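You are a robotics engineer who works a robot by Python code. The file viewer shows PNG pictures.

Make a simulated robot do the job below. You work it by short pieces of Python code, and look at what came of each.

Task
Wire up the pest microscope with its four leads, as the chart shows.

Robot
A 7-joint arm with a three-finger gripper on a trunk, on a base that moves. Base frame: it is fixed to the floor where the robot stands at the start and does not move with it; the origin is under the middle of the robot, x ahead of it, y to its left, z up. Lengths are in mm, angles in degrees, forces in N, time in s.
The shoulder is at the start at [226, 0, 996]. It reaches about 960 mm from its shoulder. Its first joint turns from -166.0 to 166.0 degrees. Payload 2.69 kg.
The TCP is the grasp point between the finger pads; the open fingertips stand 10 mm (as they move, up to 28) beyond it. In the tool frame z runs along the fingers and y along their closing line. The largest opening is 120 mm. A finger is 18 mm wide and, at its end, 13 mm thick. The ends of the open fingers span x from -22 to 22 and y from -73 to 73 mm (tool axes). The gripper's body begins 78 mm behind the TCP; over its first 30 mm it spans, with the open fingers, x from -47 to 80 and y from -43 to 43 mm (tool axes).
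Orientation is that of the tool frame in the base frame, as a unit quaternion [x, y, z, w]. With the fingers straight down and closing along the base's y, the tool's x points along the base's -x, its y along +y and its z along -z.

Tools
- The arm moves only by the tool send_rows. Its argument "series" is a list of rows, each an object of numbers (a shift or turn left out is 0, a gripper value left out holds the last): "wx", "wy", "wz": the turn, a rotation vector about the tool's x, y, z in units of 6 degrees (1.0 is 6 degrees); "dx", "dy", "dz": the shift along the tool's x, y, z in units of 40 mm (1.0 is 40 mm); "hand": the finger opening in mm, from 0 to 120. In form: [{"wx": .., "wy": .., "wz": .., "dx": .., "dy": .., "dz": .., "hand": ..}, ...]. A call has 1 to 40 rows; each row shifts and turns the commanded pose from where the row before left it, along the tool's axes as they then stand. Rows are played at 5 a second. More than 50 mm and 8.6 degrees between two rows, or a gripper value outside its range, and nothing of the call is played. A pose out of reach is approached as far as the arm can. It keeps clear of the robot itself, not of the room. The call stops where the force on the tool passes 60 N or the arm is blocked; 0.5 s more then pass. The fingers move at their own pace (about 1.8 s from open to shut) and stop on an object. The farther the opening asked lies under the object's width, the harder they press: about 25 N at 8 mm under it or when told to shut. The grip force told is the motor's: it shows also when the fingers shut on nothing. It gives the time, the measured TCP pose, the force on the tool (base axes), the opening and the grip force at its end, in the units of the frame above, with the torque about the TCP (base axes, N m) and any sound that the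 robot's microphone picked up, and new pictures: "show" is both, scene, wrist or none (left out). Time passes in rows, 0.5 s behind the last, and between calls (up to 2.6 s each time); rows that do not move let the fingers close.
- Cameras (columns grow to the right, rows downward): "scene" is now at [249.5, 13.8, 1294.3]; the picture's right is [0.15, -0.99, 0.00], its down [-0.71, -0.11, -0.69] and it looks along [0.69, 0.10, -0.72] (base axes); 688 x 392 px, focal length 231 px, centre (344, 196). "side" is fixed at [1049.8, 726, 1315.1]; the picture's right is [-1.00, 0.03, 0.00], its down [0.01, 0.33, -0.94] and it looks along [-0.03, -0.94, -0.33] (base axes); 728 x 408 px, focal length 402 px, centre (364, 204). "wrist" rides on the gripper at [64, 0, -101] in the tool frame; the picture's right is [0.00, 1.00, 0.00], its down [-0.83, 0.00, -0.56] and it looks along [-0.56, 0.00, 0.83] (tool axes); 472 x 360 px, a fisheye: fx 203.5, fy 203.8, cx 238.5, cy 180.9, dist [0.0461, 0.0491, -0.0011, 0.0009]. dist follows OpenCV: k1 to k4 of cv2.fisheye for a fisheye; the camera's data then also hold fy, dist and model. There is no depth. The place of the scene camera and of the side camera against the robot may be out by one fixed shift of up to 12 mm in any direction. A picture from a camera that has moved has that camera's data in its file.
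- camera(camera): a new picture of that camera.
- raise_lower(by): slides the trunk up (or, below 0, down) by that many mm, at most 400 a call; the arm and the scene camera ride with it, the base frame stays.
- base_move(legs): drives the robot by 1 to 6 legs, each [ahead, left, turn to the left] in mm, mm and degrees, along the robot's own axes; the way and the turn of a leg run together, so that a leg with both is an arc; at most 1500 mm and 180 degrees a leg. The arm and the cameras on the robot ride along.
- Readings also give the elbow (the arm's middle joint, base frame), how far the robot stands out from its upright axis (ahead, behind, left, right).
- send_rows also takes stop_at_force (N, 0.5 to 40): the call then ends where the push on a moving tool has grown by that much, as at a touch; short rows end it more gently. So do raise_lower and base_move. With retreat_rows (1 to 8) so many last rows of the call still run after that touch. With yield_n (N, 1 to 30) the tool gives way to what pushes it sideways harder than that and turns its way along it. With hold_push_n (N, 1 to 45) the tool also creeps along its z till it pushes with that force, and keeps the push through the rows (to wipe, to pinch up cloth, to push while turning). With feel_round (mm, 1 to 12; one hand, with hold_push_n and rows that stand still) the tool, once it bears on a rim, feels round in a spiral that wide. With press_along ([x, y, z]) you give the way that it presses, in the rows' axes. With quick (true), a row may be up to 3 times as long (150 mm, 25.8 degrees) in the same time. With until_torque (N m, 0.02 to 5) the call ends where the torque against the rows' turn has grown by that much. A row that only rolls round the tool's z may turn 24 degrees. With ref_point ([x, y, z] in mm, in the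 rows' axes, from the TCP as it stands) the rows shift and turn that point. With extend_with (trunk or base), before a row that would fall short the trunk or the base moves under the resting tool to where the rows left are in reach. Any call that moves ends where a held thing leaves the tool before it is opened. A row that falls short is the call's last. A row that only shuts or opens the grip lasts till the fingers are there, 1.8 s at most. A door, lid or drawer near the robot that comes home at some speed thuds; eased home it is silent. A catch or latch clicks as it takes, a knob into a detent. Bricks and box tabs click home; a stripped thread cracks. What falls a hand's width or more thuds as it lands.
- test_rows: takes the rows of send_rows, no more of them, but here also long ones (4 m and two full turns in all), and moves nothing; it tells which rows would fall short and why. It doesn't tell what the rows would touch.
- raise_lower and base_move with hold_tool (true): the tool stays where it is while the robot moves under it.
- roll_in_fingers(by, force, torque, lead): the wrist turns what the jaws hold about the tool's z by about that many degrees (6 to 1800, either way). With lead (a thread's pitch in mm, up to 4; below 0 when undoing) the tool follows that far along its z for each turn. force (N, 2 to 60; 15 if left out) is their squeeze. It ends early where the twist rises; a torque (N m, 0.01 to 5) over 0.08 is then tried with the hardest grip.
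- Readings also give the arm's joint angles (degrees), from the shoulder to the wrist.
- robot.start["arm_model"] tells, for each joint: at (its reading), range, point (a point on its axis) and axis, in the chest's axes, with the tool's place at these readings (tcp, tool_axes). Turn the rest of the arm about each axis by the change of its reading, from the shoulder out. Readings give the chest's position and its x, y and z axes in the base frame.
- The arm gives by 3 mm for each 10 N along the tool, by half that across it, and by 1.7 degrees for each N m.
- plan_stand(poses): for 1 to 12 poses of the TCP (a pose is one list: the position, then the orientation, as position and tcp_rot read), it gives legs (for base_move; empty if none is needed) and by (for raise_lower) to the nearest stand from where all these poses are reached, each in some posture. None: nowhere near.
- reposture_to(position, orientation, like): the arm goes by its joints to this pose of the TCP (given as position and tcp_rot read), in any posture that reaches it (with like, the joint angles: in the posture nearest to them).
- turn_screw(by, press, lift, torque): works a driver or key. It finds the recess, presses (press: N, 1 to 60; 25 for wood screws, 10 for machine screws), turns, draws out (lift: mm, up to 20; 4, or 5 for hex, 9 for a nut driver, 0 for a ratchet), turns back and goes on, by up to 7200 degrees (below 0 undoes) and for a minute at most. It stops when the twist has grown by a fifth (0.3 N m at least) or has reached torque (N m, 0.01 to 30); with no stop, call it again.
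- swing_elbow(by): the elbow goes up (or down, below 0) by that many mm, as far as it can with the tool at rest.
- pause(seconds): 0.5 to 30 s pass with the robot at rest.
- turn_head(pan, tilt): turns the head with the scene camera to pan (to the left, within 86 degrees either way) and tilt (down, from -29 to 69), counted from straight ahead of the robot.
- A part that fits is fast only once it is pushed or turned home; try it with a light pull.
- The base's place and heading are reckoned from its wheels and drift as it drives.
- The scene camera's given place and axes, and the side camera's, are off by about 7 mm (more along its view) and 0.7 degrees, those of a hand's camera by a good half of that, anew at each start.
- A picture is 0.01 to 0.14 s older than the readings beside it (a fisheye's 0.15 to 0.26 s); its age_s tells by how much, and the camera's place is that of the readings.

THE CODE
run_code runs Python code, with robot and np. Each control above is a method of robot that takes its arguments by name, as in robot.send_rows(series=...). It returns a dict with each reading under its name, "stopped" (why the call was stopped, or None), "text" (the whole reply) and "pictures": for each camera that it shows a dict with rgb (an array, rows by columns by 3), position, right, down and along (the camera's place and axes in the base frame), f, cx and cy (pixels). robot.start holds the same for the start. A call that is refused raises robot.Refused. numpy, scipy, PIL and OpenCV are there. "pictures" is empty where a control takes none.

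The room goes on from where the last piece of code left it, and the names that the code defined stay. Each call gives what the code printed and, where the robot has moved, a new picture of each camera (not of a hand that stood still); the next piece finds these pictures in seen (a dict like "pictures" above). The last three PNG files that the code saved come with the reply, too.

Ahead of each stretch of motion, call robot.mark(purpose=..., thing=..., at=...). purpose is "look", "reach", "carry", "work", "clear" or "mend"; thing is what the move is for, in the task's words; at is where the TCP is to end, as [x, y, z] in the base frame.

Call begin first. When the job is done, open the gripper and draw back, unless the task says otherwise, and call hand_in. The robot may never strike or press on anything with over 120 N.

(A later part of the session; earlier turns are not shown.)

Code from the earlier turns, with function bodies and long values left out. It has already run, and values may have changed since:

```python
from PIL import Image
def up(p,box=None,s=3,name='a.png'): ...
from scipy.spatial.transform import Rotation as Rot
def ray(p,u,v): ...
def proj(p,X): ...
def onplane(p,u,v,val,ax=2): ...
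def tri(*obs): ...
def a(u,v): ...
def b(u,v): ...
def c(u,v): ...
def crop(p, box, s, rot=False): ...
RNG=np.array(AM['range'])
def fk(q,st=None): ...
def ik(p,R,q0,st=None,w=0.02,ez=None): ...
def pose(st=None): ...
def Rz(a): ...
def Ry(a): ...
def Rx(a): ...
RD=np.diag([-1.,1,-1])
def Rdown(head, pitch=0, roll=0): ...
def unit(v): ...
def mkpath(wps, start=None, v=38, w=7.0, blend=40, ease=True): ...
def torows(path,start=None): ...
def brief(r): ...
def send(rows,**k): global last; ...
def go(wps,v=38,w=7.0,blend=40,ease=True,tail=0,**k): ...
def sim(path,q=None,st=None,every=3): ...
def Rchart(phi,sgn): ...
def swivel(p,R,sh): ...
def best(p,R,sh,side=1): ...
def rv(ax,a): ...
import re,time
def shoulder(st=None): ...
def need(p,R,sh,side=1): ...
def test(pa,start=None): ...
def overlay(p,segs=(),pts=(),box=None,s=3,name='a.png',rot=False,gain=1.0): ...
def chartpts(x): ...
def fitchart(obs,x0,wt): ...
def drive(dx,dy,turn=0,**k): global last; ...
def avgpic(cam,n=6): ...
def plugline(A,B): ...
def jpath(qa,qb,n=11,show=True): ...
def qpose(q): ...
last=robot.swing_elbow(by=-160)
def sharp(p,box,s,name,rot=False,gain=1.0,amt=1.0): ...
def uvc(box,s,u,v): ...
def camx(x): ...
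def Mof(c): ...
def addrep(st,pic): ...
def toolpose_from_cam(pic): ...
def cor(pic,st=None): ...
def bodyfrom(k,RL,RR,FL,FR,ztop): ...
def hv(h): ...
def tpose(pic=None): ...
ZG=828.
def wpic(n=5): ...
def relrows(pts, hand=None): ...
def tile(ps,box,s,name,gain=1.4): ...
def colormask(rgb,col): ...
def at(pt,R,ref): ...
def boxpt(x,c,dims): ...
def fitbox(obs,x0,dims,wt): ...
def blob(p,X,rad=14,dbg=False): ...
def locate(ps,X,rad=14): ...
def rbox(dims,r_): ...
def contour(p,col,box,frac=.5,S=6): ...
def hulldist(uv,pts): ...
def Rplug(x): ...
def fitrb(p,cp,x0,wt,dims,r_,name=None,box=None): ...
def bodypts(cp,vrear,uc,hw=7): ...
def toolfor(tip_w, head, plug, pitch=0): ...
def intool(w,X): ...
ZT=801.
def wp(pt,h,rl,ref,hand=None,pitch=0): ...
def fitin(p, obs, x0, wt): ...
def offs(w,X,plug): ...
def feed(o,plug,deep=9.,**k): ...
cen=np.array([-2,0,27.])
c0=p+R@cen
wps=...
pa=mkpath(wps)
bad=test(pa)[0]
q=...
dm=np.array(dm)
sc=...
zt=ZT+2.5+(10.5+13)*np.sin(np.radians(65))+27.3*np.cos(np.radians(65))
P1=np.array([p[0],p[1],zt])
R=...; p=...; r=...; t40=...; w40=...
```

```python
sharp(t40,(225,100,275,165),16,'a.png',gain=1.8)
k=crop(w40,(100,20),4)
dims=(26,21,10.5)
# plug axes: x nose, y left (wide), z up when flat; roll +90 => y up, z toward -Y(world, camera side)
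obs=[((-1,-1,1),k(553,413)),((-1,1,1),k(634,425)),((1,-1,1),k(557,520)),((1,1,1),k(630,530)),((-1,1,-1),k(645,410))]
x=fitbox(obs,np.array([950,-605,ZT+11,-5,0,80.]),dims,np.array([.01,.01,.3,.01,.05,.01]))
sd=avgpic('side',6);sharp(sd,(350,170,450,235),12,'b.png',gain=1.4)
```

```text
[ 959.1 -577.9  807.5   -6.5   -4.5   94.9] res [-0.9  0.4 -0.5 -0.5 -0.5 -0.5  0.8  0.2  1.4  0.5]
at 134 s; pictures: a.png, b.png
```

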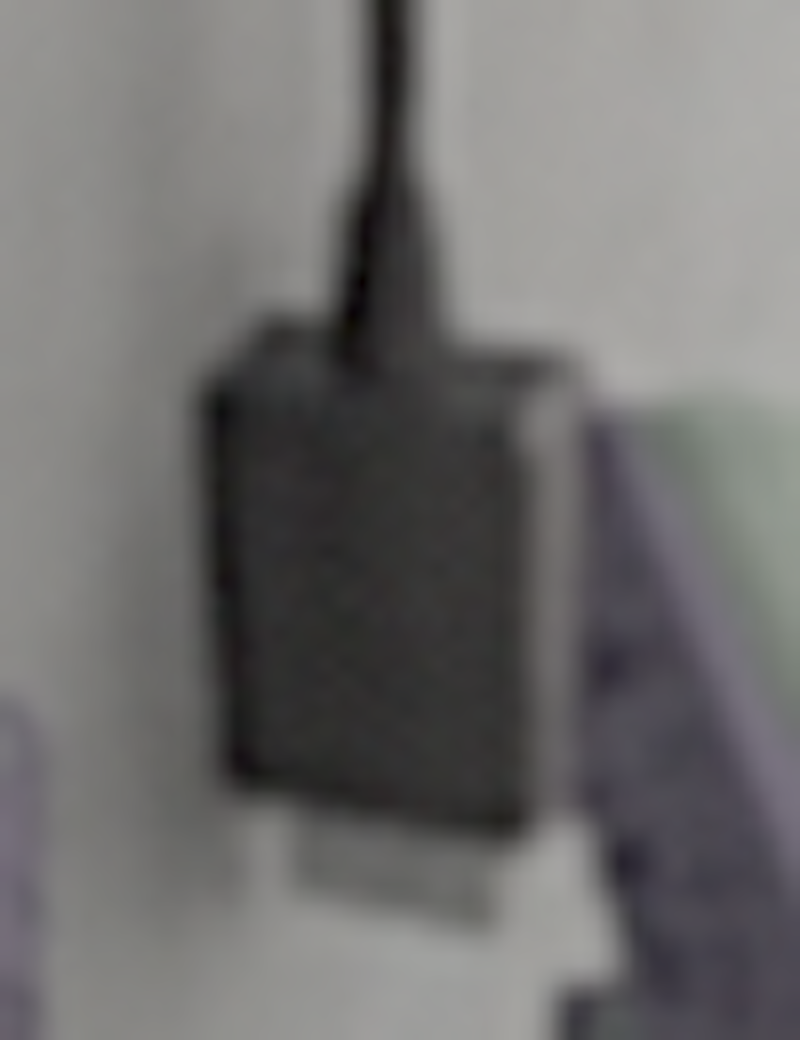

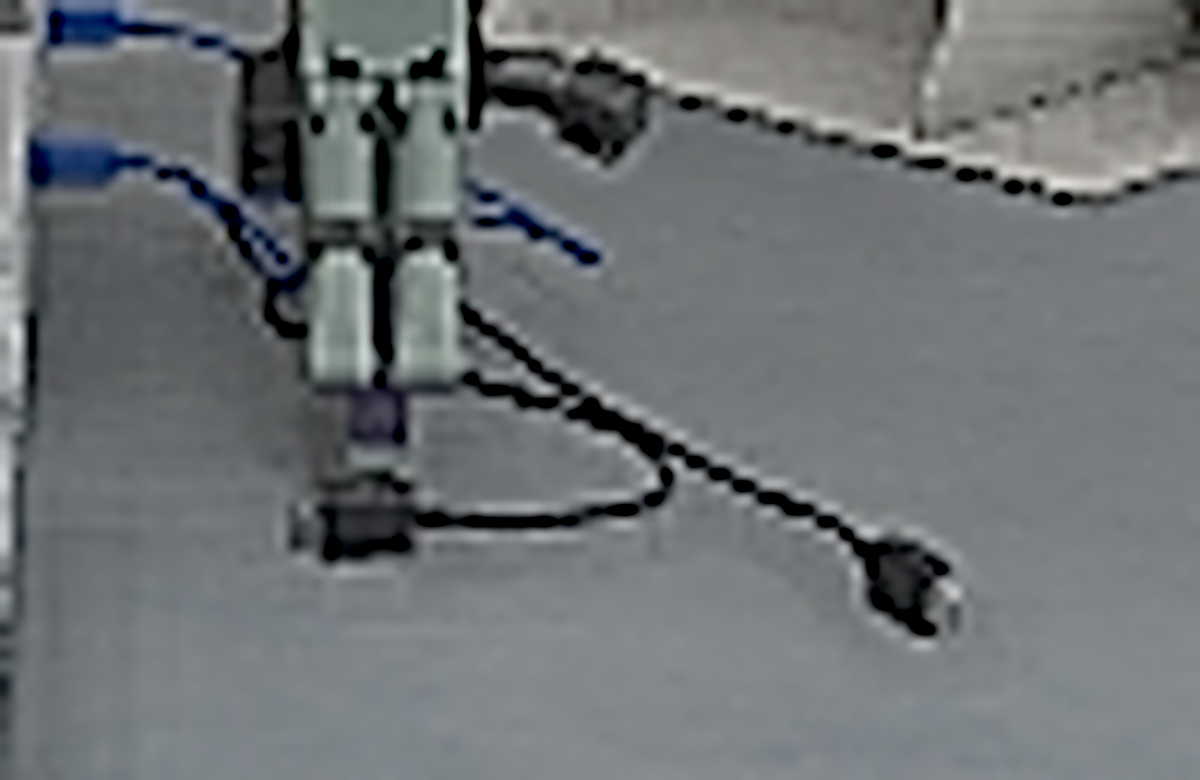

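```python
sc2=avgpic('scene',8)
sharp(sc,(370,195,490,275),9,'a.png',gain=1.4);sharp(sc2,(370,195,490,275),9,'b.png',gain=1.4)
A=Image.open('a.png');B=Image.open('b.png');C=Image.new('RGB',(A.width,A.height*2));C.paste(A,(0,0));C.paste(B,(0,A.height));C.save('a.png')
sharp(w40,(0,0,472,360),3,'b.png',gain=1.5)
sd=avgpic('side',8);sharp(sd,(340,100,480,240),8,'c.png',gain=1.4)
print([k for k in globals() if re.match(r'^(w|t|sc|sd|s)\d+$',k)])
```

```text
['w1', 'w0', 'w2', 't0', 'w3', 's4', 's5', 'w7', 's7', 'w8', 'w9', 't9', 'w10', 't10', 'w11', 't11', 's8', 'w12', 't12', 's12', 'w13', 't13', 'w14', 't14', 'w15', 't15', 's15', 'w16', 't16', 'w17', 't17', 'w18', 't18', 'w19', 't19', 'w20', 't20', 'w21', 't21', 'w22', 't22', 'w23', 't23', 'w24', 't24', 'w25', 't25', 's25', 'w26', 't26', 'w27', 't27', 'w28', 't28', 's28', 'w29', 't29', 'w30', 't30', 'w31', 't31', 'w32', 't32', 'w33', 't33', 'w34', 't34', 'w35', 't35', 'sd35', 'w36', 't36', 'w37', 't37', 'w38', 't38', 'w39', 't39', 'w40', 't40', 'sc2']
at 134 s; pictures: a.png, b.png, c.png
```

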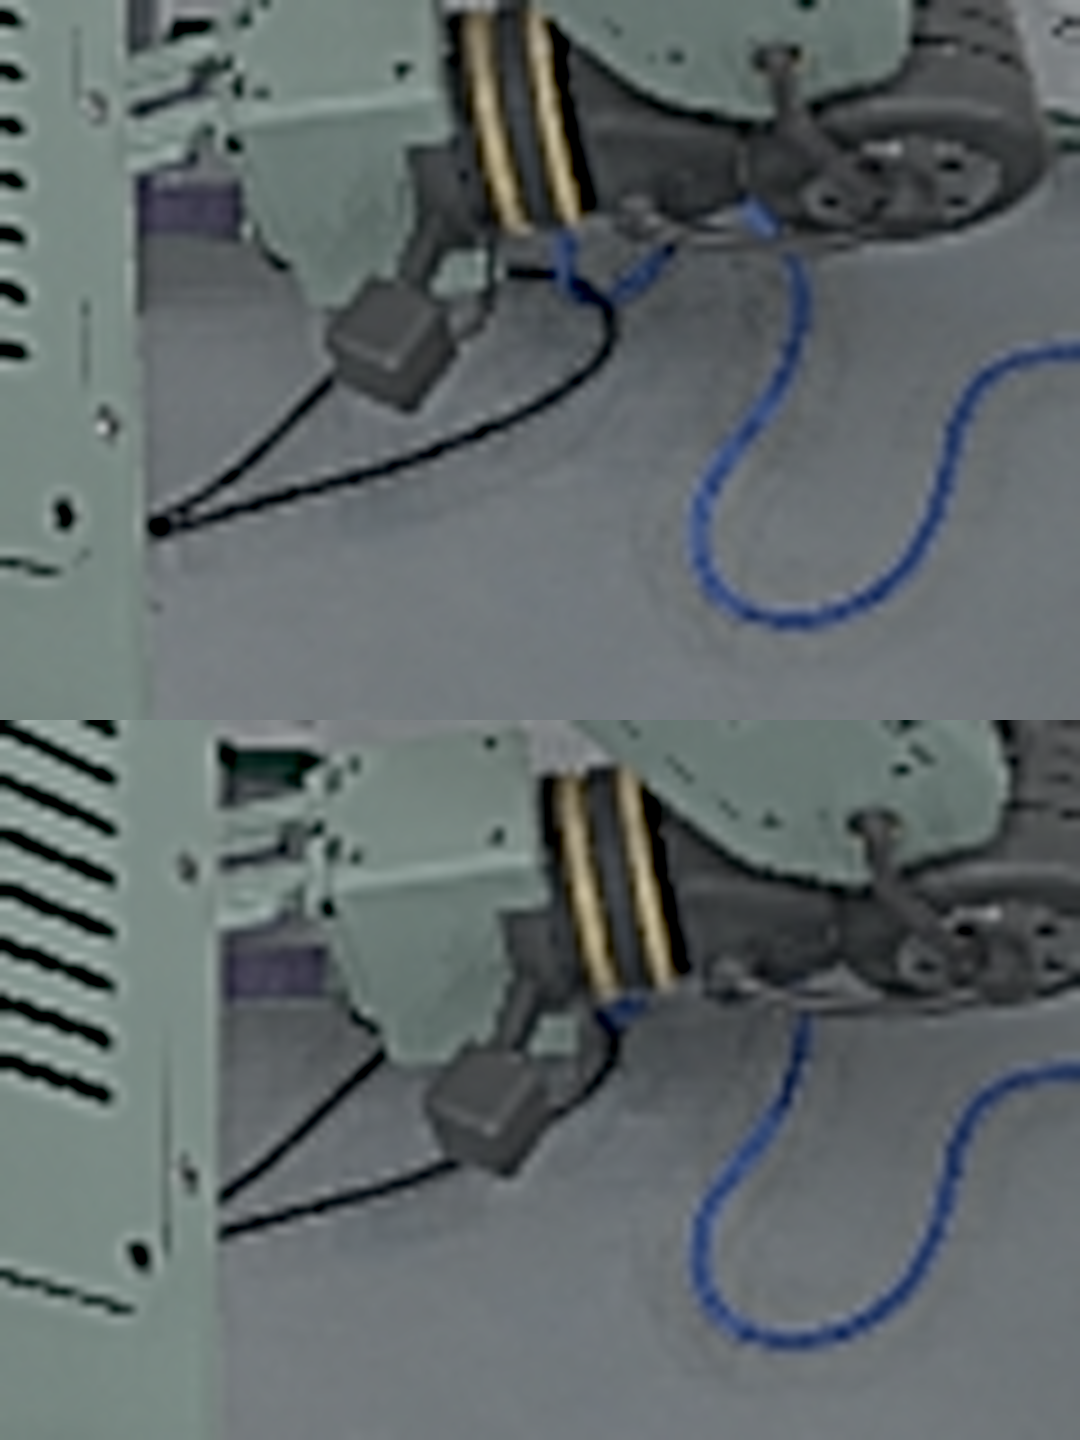

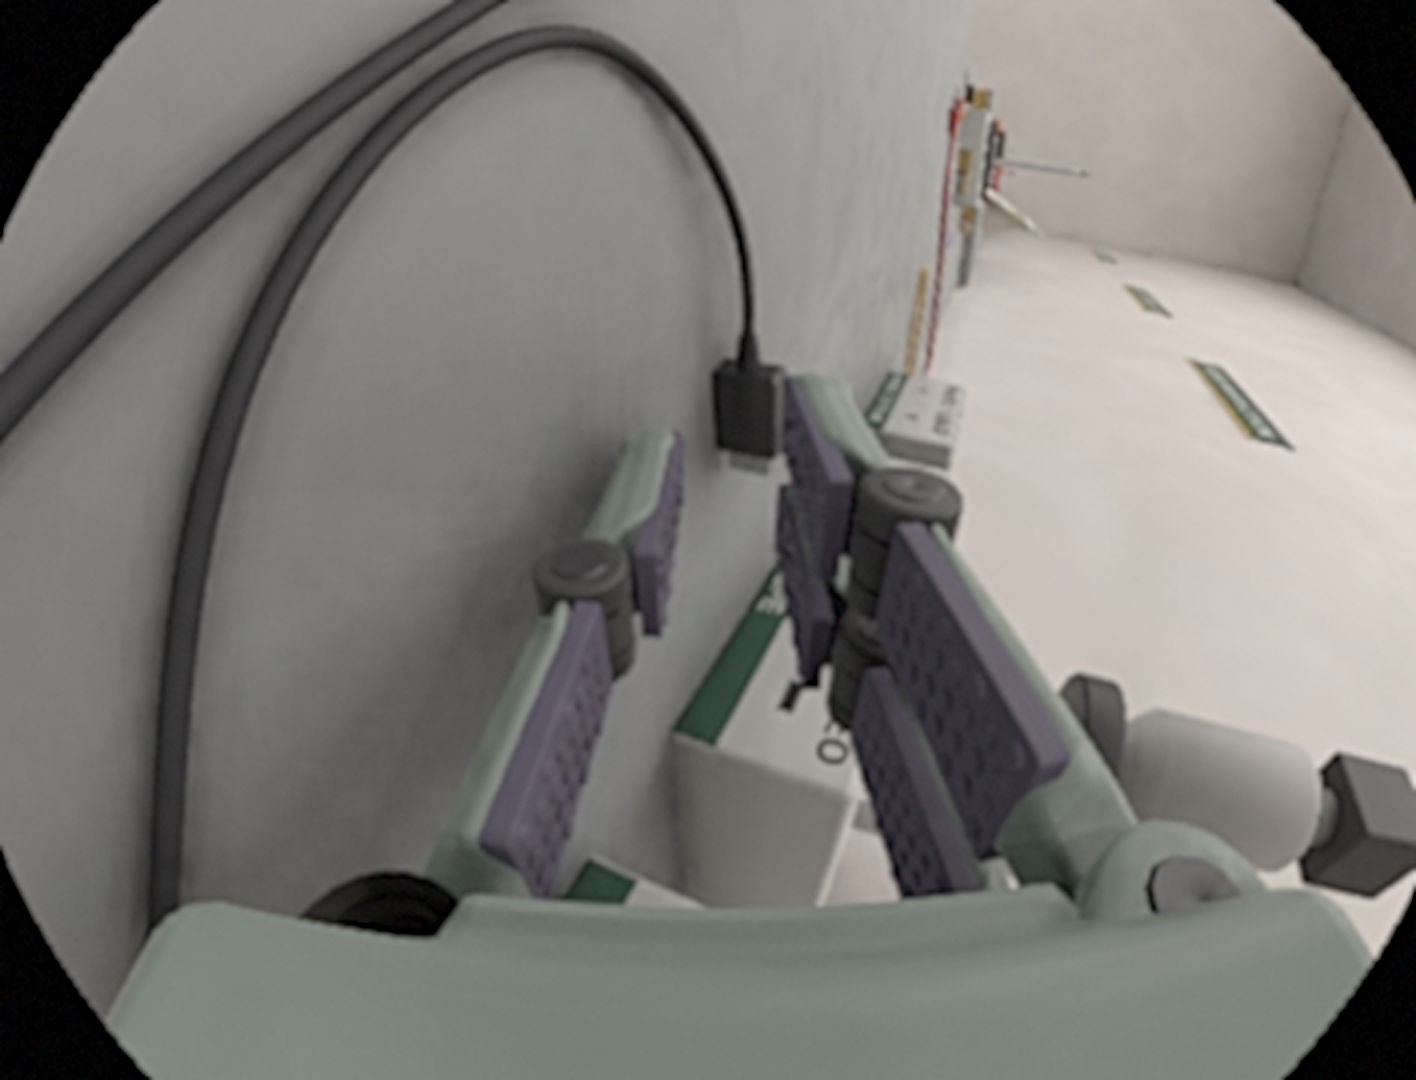

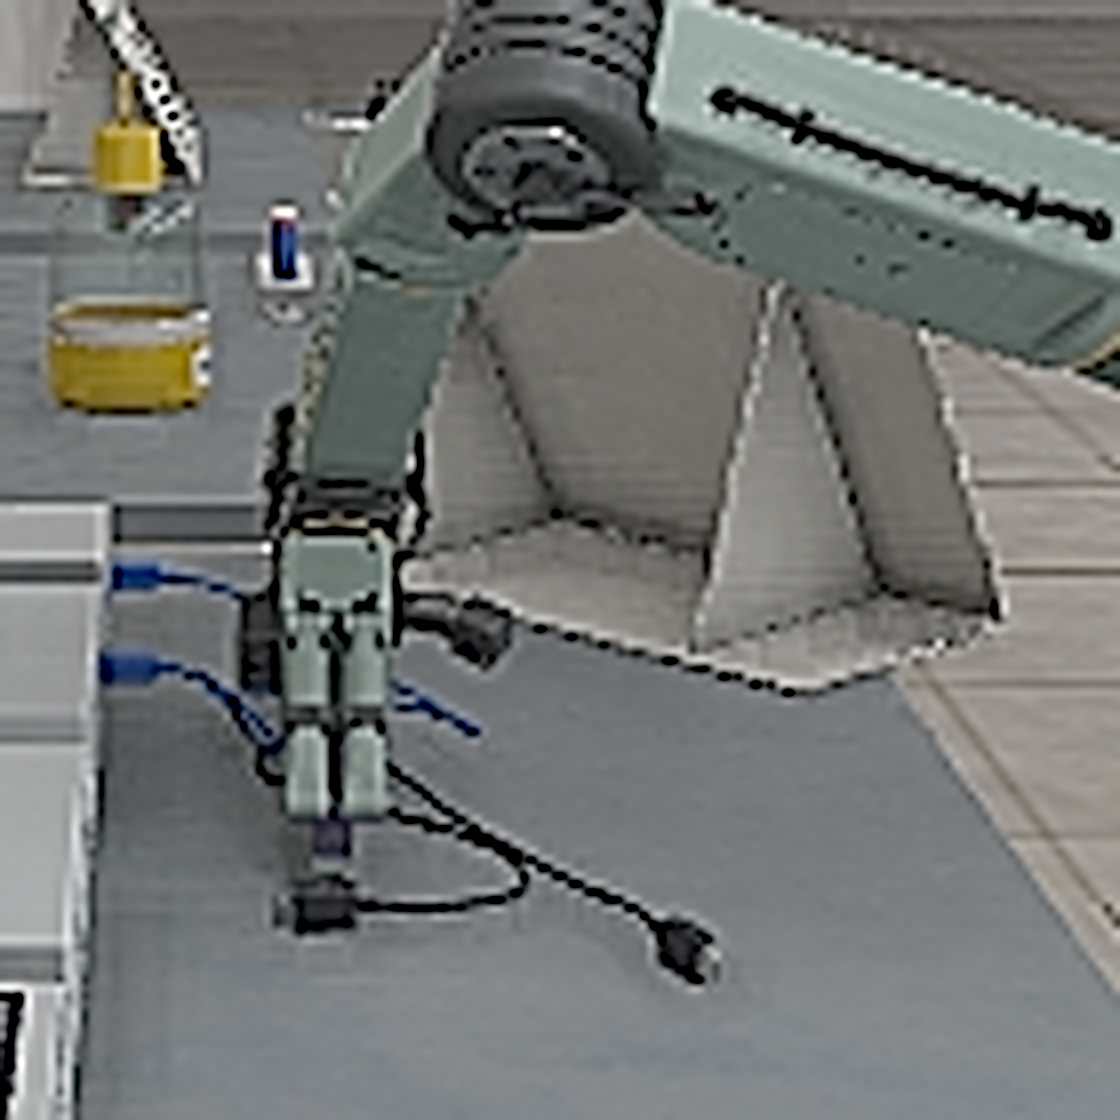

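```python
from PIL import ImageDraw
def sheet(ids,name,cols=4):
    ims=[]
    for i in ids:
        w=globals()['w%d'%i];im=Image.fromarray((255*(w['rgb']/255.)**(1/1.3)).astype(np.uint8))
        e=Rot.from_matrix(w['tR']@RD).as_euler('ZYX',degrees=True)*[1,-1,1] if 'tR' in w else 0
        ImageDraw.Draw(im).text((120,335),'%d %s %s'%(i,np.round(w.get('tp',0)),np.round(e)),fill=(255,255,0));ims.append(im)
    rows=(len(ims)+cols-1)//cols;S=Image.new('RGB',(472*cols,360*rows))
    for j,im in enumerate(ims): S.paste(im,(472*(j%cols),360*(j//cols)))
    S.save(name)
sheet(range(9,21),'a.png');sheet(range(21,33),'b.png')
```

```text
at 134 s; pictures: a.png, b.png
```

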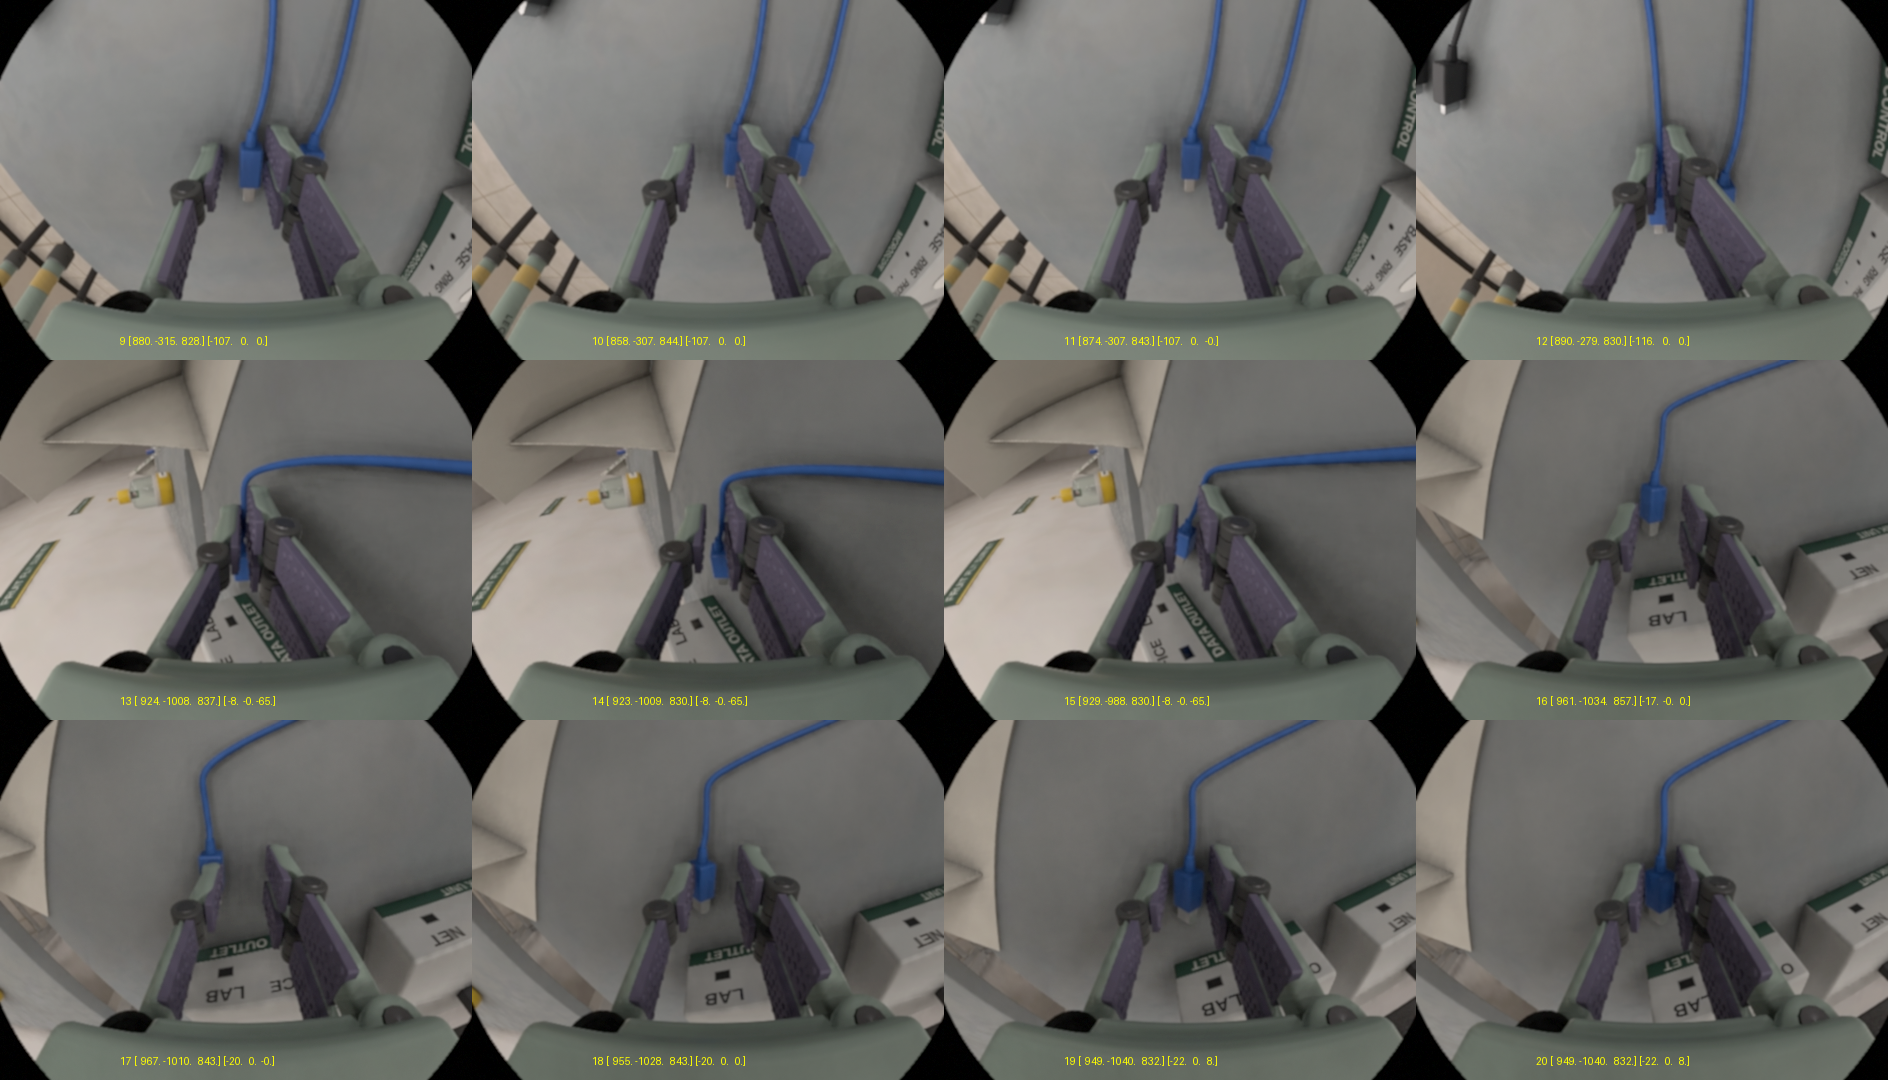

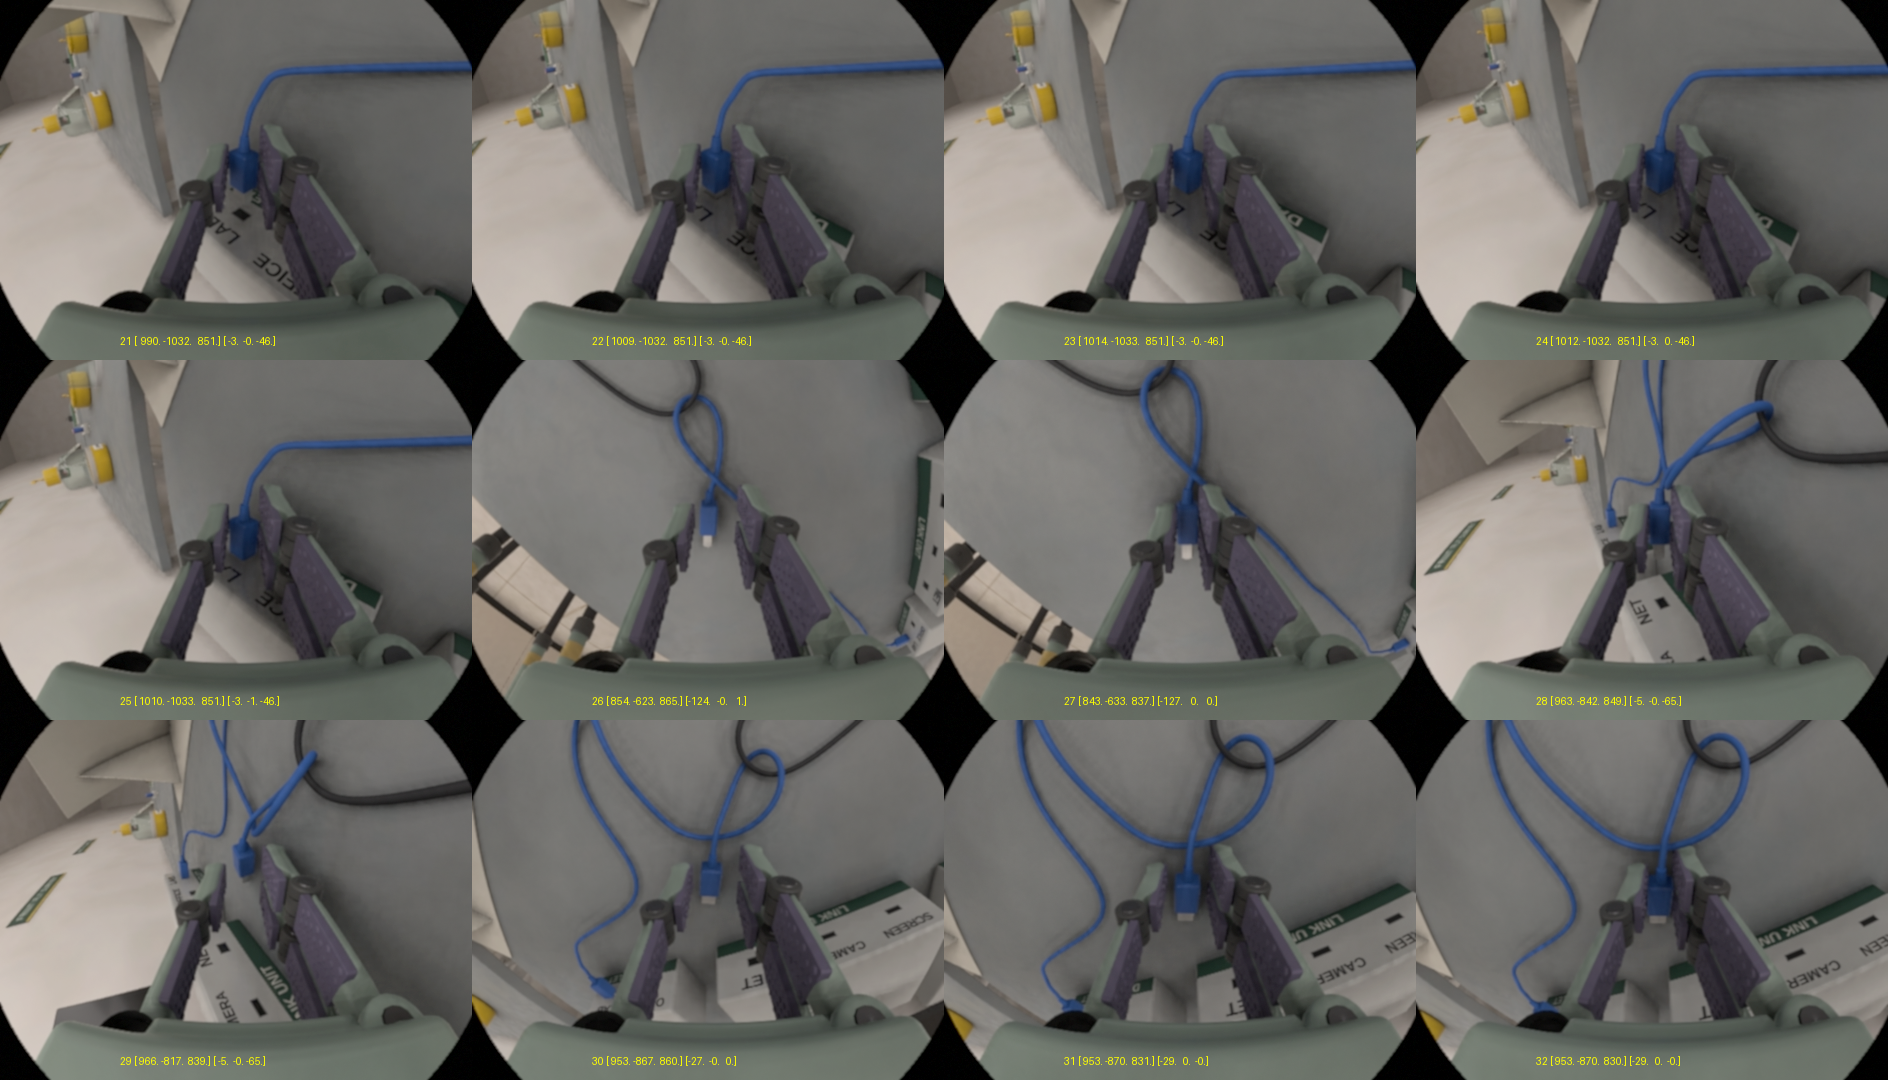

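```python
k=crop(w40,(0,0),3)
pts=[(750,335),(742,230),(712,150),(650,70),(570,37),(480,62),(380,150),(300,260),(235,400),(195,560),(172,750),(165,900)]
Pn=np.array([onplane(*k(*q),ZT+z) for q,z in zip(pts,[10,9,7,5,3,3,3,3,3,3,4,6])]);print(Pn.round(0))
k2=crop(sc,(370,195),9)
Pu=np.array([onplane(*k2(*q),ZT+z) for q,z in zip([(330,380),(510,272),(570,278),(612,325),(585,380),(480,435),(330,485),(160,527)],[3,10,14,12,6,3,3,3])]);print(Pu.round(0))
L=np.linalg.norm(np.diff(Pn,axis=0),axis=1).sum()+np.linalg.norm(Pn[-1]-Pu[2]);print('strand to blue loop',L)
print(RNG)
# test: upright over the plug, then lean-left pull
G=(at([959,-578,ZT+10.5],Rdown(-6),[-2,0,22]),Rdown(-6))
for end in [(950,-480),(930,-480),(900,-480)]:
  for h in (-5,-20):
    wps=[(G[0]+[0,-20,45],Rdown(-6,0,20)),(G[0]+[0,0,25],G[1]),G]
    pa=mkpath(wps)
    pb=mkpath([wp((955,-560,ZT+60),-8,-25,cen),wp((end[0],end[1]-30,ZT+70),h,-55,cen),wp((*end,ZT+28),h,-65,cen)],start=G)
    print(end,h,len(pa),len(pb),test(pa+pb)[0])
```

```text
[[ 931. -588.  811.]
 [ 901. -591.  810.]
 [ 880. -603.  808.]
 [ 863. -626.  806.]
 [ 858. -648.  804.]
 [ 863. -670.  804.]
 [ 873. -689.  804.]
 [ 882. -704.  804.]
 [ 894. -717.  804.]
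 [ 907. -729.  804.]
 [ 923. -743.  805.]
 [ 936. -756.  807.]]
[[ 920. -736.  804.]
 [ 961. -794.  811.]
 [ 957. -810.  815.]
 [ 942. -821.  813.]
 [ 925. -811.  807.]
 [ 904. -778.  804.]
 [ 883. -732.  804.]
 [ 864. -682.  804.]]
strand to blue loop 300.4805053563331
[[-164.  164.]
 [ -66.  124.]
 [-147.  147.]
 [   2.  147.]
 [-164.  164.]
 [-115.  115.]
 [-172.  172.]]
(950, -480) -5 13 12 []
(950, -480) -20 13 12 []
(930, -480) -5 13 12 []
(930, -480) -20 13 12 []
(900, -480) -5 13 12 []
(900, -480) -20 13 12 []
at 134 s; pictures: scene, wrist, side
```

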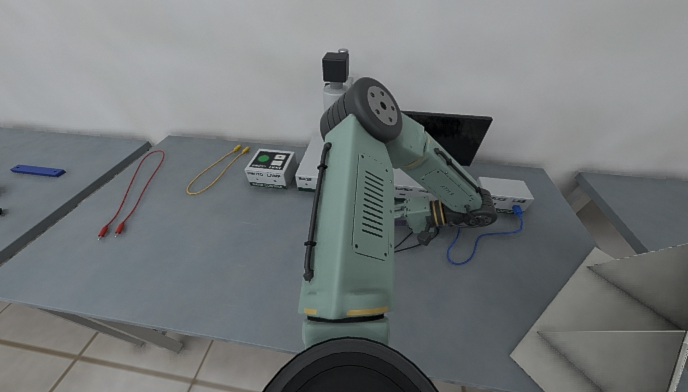

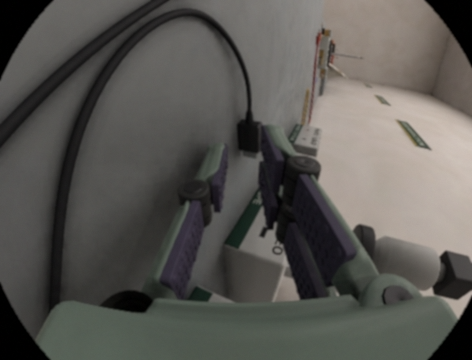

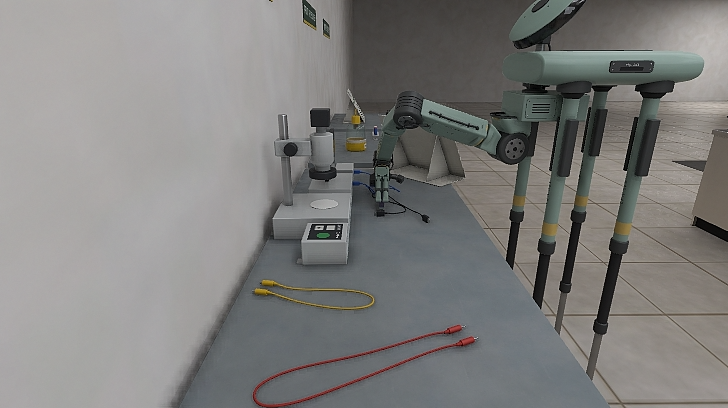

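```python
p,R=pose()
Rg=Rdown(-6);Pg=at([953,-588,ZT+10.5],Rg,[-2,0,22])
wps=[(p+[2,8,24],Rdown(-5,0,50),30),(Pg+[0,-18,40],Rdown(-6,0,18),30),(Pg+[0,0,28],Rg,30)]
robot.mark(purpose='mend',thing='black lead, first plug (sprang back on its edge)',at=Pg.round().tolist())
go(wps)
w41,t41=wpic(5);sharp(t41,(160,60,340,220),6,'a.png',gain=1.6)
```

```text
t 136.6 stop None p [ 952.  -588.1  860. ] head/pitch/roll [-6.3  0.  -0.1] F [-0.2, 0.4, -0.1] M [-0.02, 0.01, 0.0] w 30.5 0.0
  q [-65.9, 100.4, 87.1, 117.6, -100.7, -87.6, -48.5] elbow [714.0, -315.2, 1104.1] chest [425.2, -607.3, 1037.7]
  > joints allow a turn about the tool's z of: [220.0, -130.0]
at 137 s; pictures: scene, wrist, side, a.png
```

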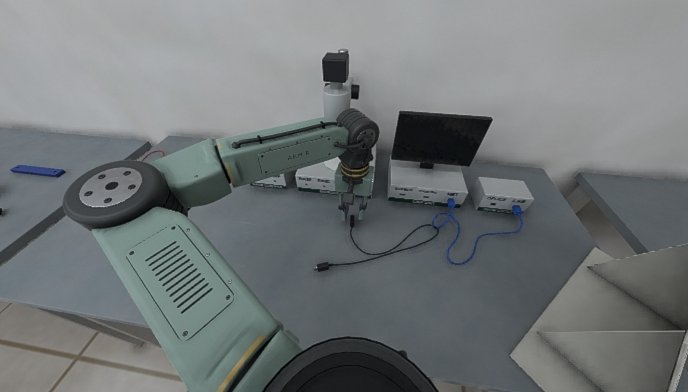

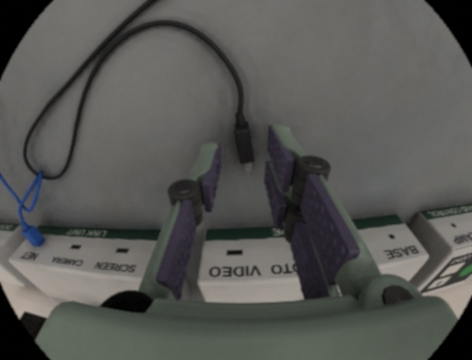

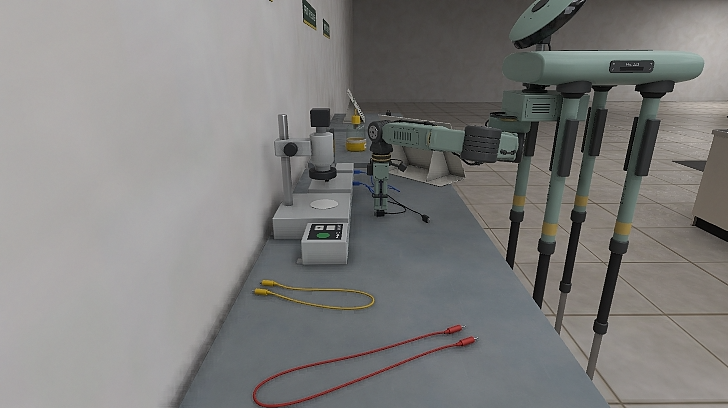

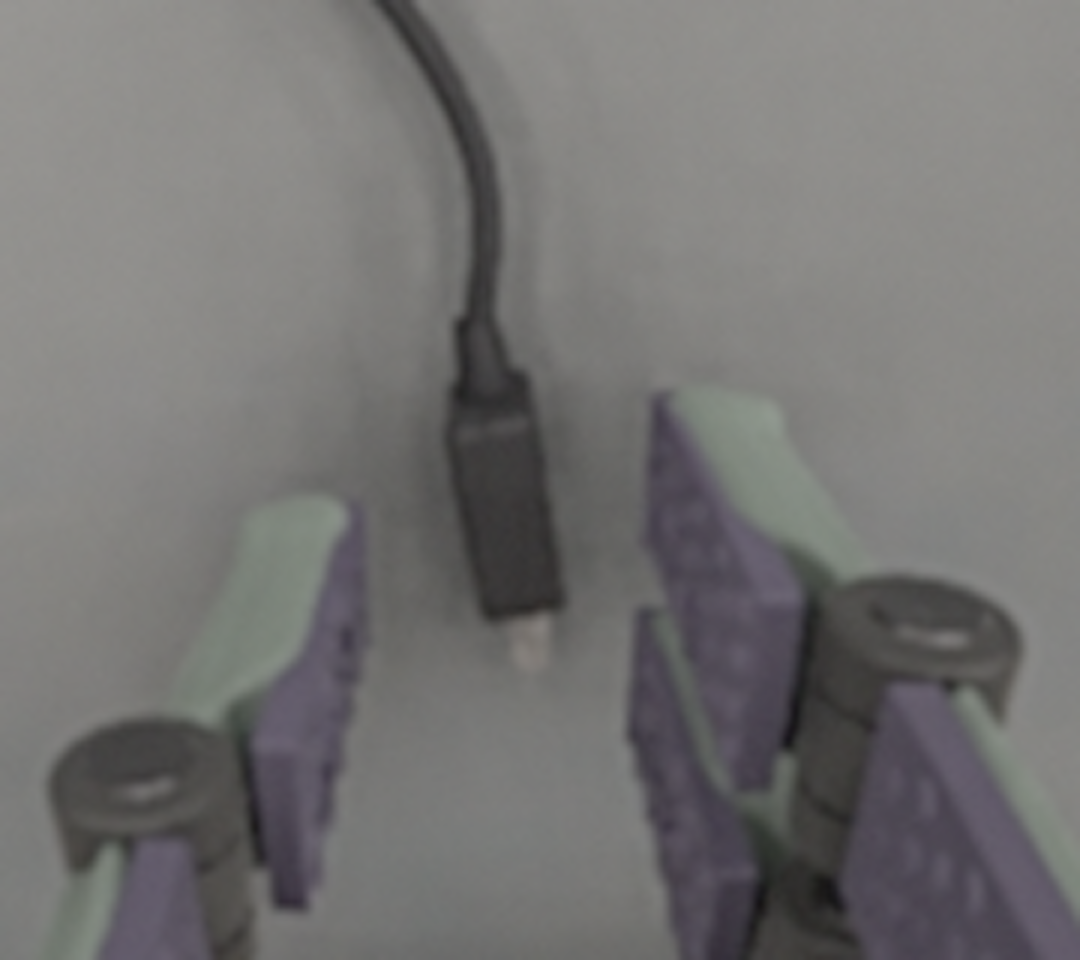

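```python
k=crop(w41,(160,60),6)
fr,hd=bodyfrom(k,(450,432),(535,420),(483,618),(565,606),ZT+20)
c=fr-13*hv(hd);c[2]=ZT+10;print(c)
Rg=Rdown(hd);cen=np.array([-2,0,22.]);Pg=at(c,Rg,cen);print(Pg,Pg[2]-ZG)
robot.mark(purpose='reach',thing='black lead, first plug',at=Pg.round().tolist())
r=go([(Pg+[0,0,14],Rg,24),(Pg,Rg,24)],v=10,w=4,blend=6)
send([{'hand':0}])
w42,t42=wpic(5);sharp(t42,(170,90,350,240),5,'a.png',gain=1.5)
print('VIDEO',locate([w41,w40],np.array([1059,-603,835.5]),10))
```

```text
len 24.9 w 9.9 10.4 front [ 963.9 -587.   821. ] head 3.6
[ 951.  -587.8  811. ]
[ 949.  -587.9  833. ] 5.0
t 138.1 stop None p [ 950.3 -587.4  833. ] head/pitch/roll [ 3.8 -0.1  0. ] F [0.8, -0.5, -0.3] M [-0.01, -0.02, 0.02] w 24.5 0.0
  q [-66.0, 99.3, 90.8, 118.7, -97.9, -84.9, -59.1] elbow [716.9, -310.7, 1098.3] chest [425.5, -608.2, 1039.1]
  > joints allow a turn about the tool's z of: [230.0, -120.0]
t 138.9 stop None p [ 950.2 -587.4  833. ] head/pitch/roll [ 3.8 -0.1  0. ] F [-0.3, 0.0, -0.2] M [0.02, -0.01, -0.02] w 12.3 24.7
  q [-66.0, 99.3, 90.8, 118.7, -97.9, -84.9, -59.1] elbow [716.9, -310.7, 1098.3] chest [425.4, -608.2, 1039.2]
  > mean force: [0.08, 0.0, 0.08]
  > joints allow a turn about the tool's z of: [230.0, -120.0]
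  blob [235.3 252. ] area 67 pred [238.8 255.3]
  blob [266.9 227.6] area 126 pred [263.7 231.1]
[1048.2 -605.2  839.2] [0. 0.]
VIDEO [1048.2 -605.2  839.2]
at 139 s; pictures: scene, wrist, side, a.png
```

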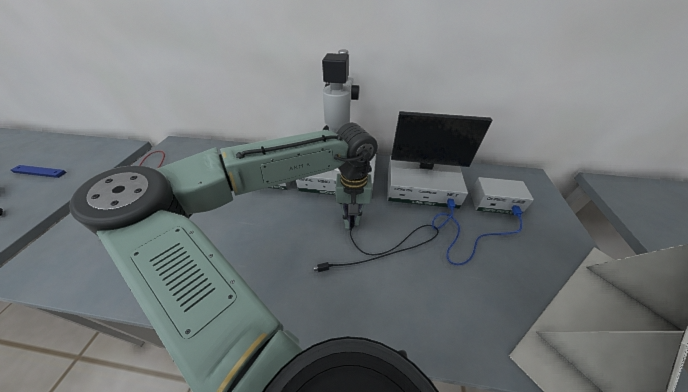

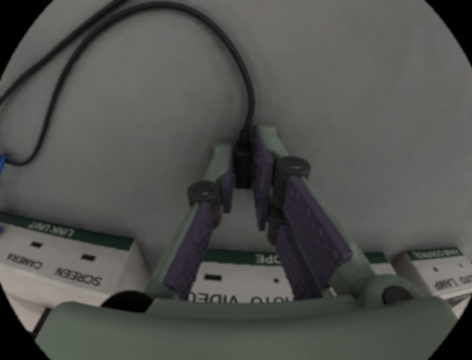

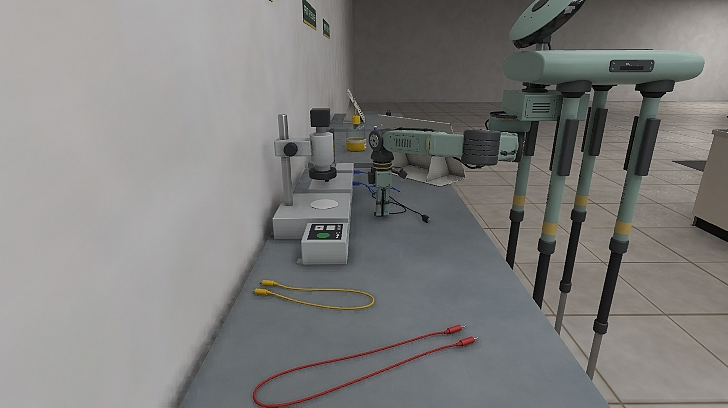

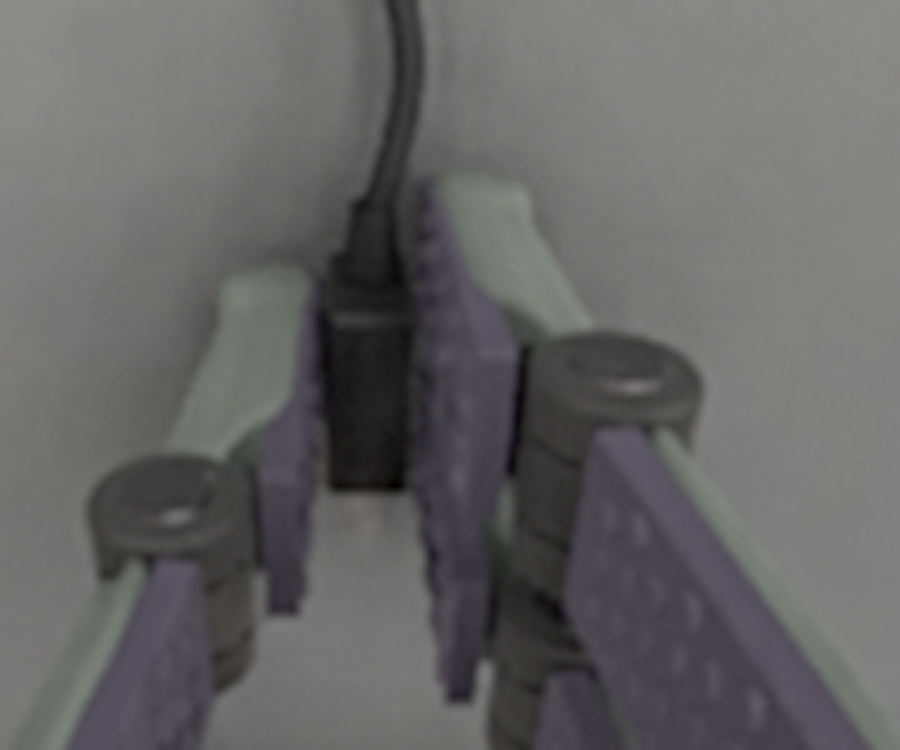

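```python
wps=[wp((950,-580,ZT+45),0,-14,cen),wp((948,-555,ZT+62),-8,-42,cen),wp((948,-515,ZT+52),-16,-62,cen),wp((948,-482,ZT+33),-18,-65,cen)]
pa=mkpath(wps,v=25);bad=test(pa)[0];print(len(pa),bad);sim(pa,every=3)
if not bad:
    robot.mark(purpose='carry',thing='black lead, first plug (to lie flat)',at=wps[-1][0].round().tolist())
    send(torows(pa))
    w43,t43=wpic(5);sharp(t43,(0,0,472,360),3,'a.png',gain=1.5)
    sc=avgpic('scene',5);sharp(sc,(280,150,540,290),5,'b.png',gain=1.3)
```

```text
13 []
0 p [ 949.9 -585.6  837.9] q [-68.  99.  90. 119. -99. -84. -57.] err 0.0 0.0 elb [ 710. -307. 1093.] wr [ 950. -577. 1073.]
3 p [ 948.1 -567.   868.4] q [ -77.   90.   83.  115. -109.  -84.  -40.] err 0.0 0.0 elb [ 660. -278. 1046.] wr [ 952. -487. 1090.]
6 p [ 948.4 -540.8  876. ] q [ -81.   80.   79.  104. -120.  -89.  -22.] err 0.0 0.0 elb [ 636. -274.  982.] wr [ 970. -391. 1057.]
9 p [ 950.8 -500.   863.5] q [ -79.   72.   78.   87. -130. -101.   -6.] err 0.0 0.0 elb [ 644. -288.  935.] wr [1002. -307.  988.]
12 p [ 952.3 -462.4  843.3] q [ -76.   70.   78.   75. -133. -109.    3.] err 0.0 0.0 elb [ 659. -298.  923.] wr [1018. -260.  943.]
t 142.0 stop None p [ 952.  -461.   842.9] head/pitch/roll [-18.2   0.1 -65. ] F [0.5, -0.8, -0.1] M [-0.01, 0.03, 0.05] w 12.3 25.0
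  q [-75.6, 71.0, 79.1, 74.7, -134.1, -109.1, 3.6] elbow [660.6, -296.0, 924.1] chest [425.1, -606.2, 1034.8]
  > joints allow a turn about the tool's z of: [170.0, -190.0]
at 142 s; pictures: scene, wrist, side, a.png, b.png
```

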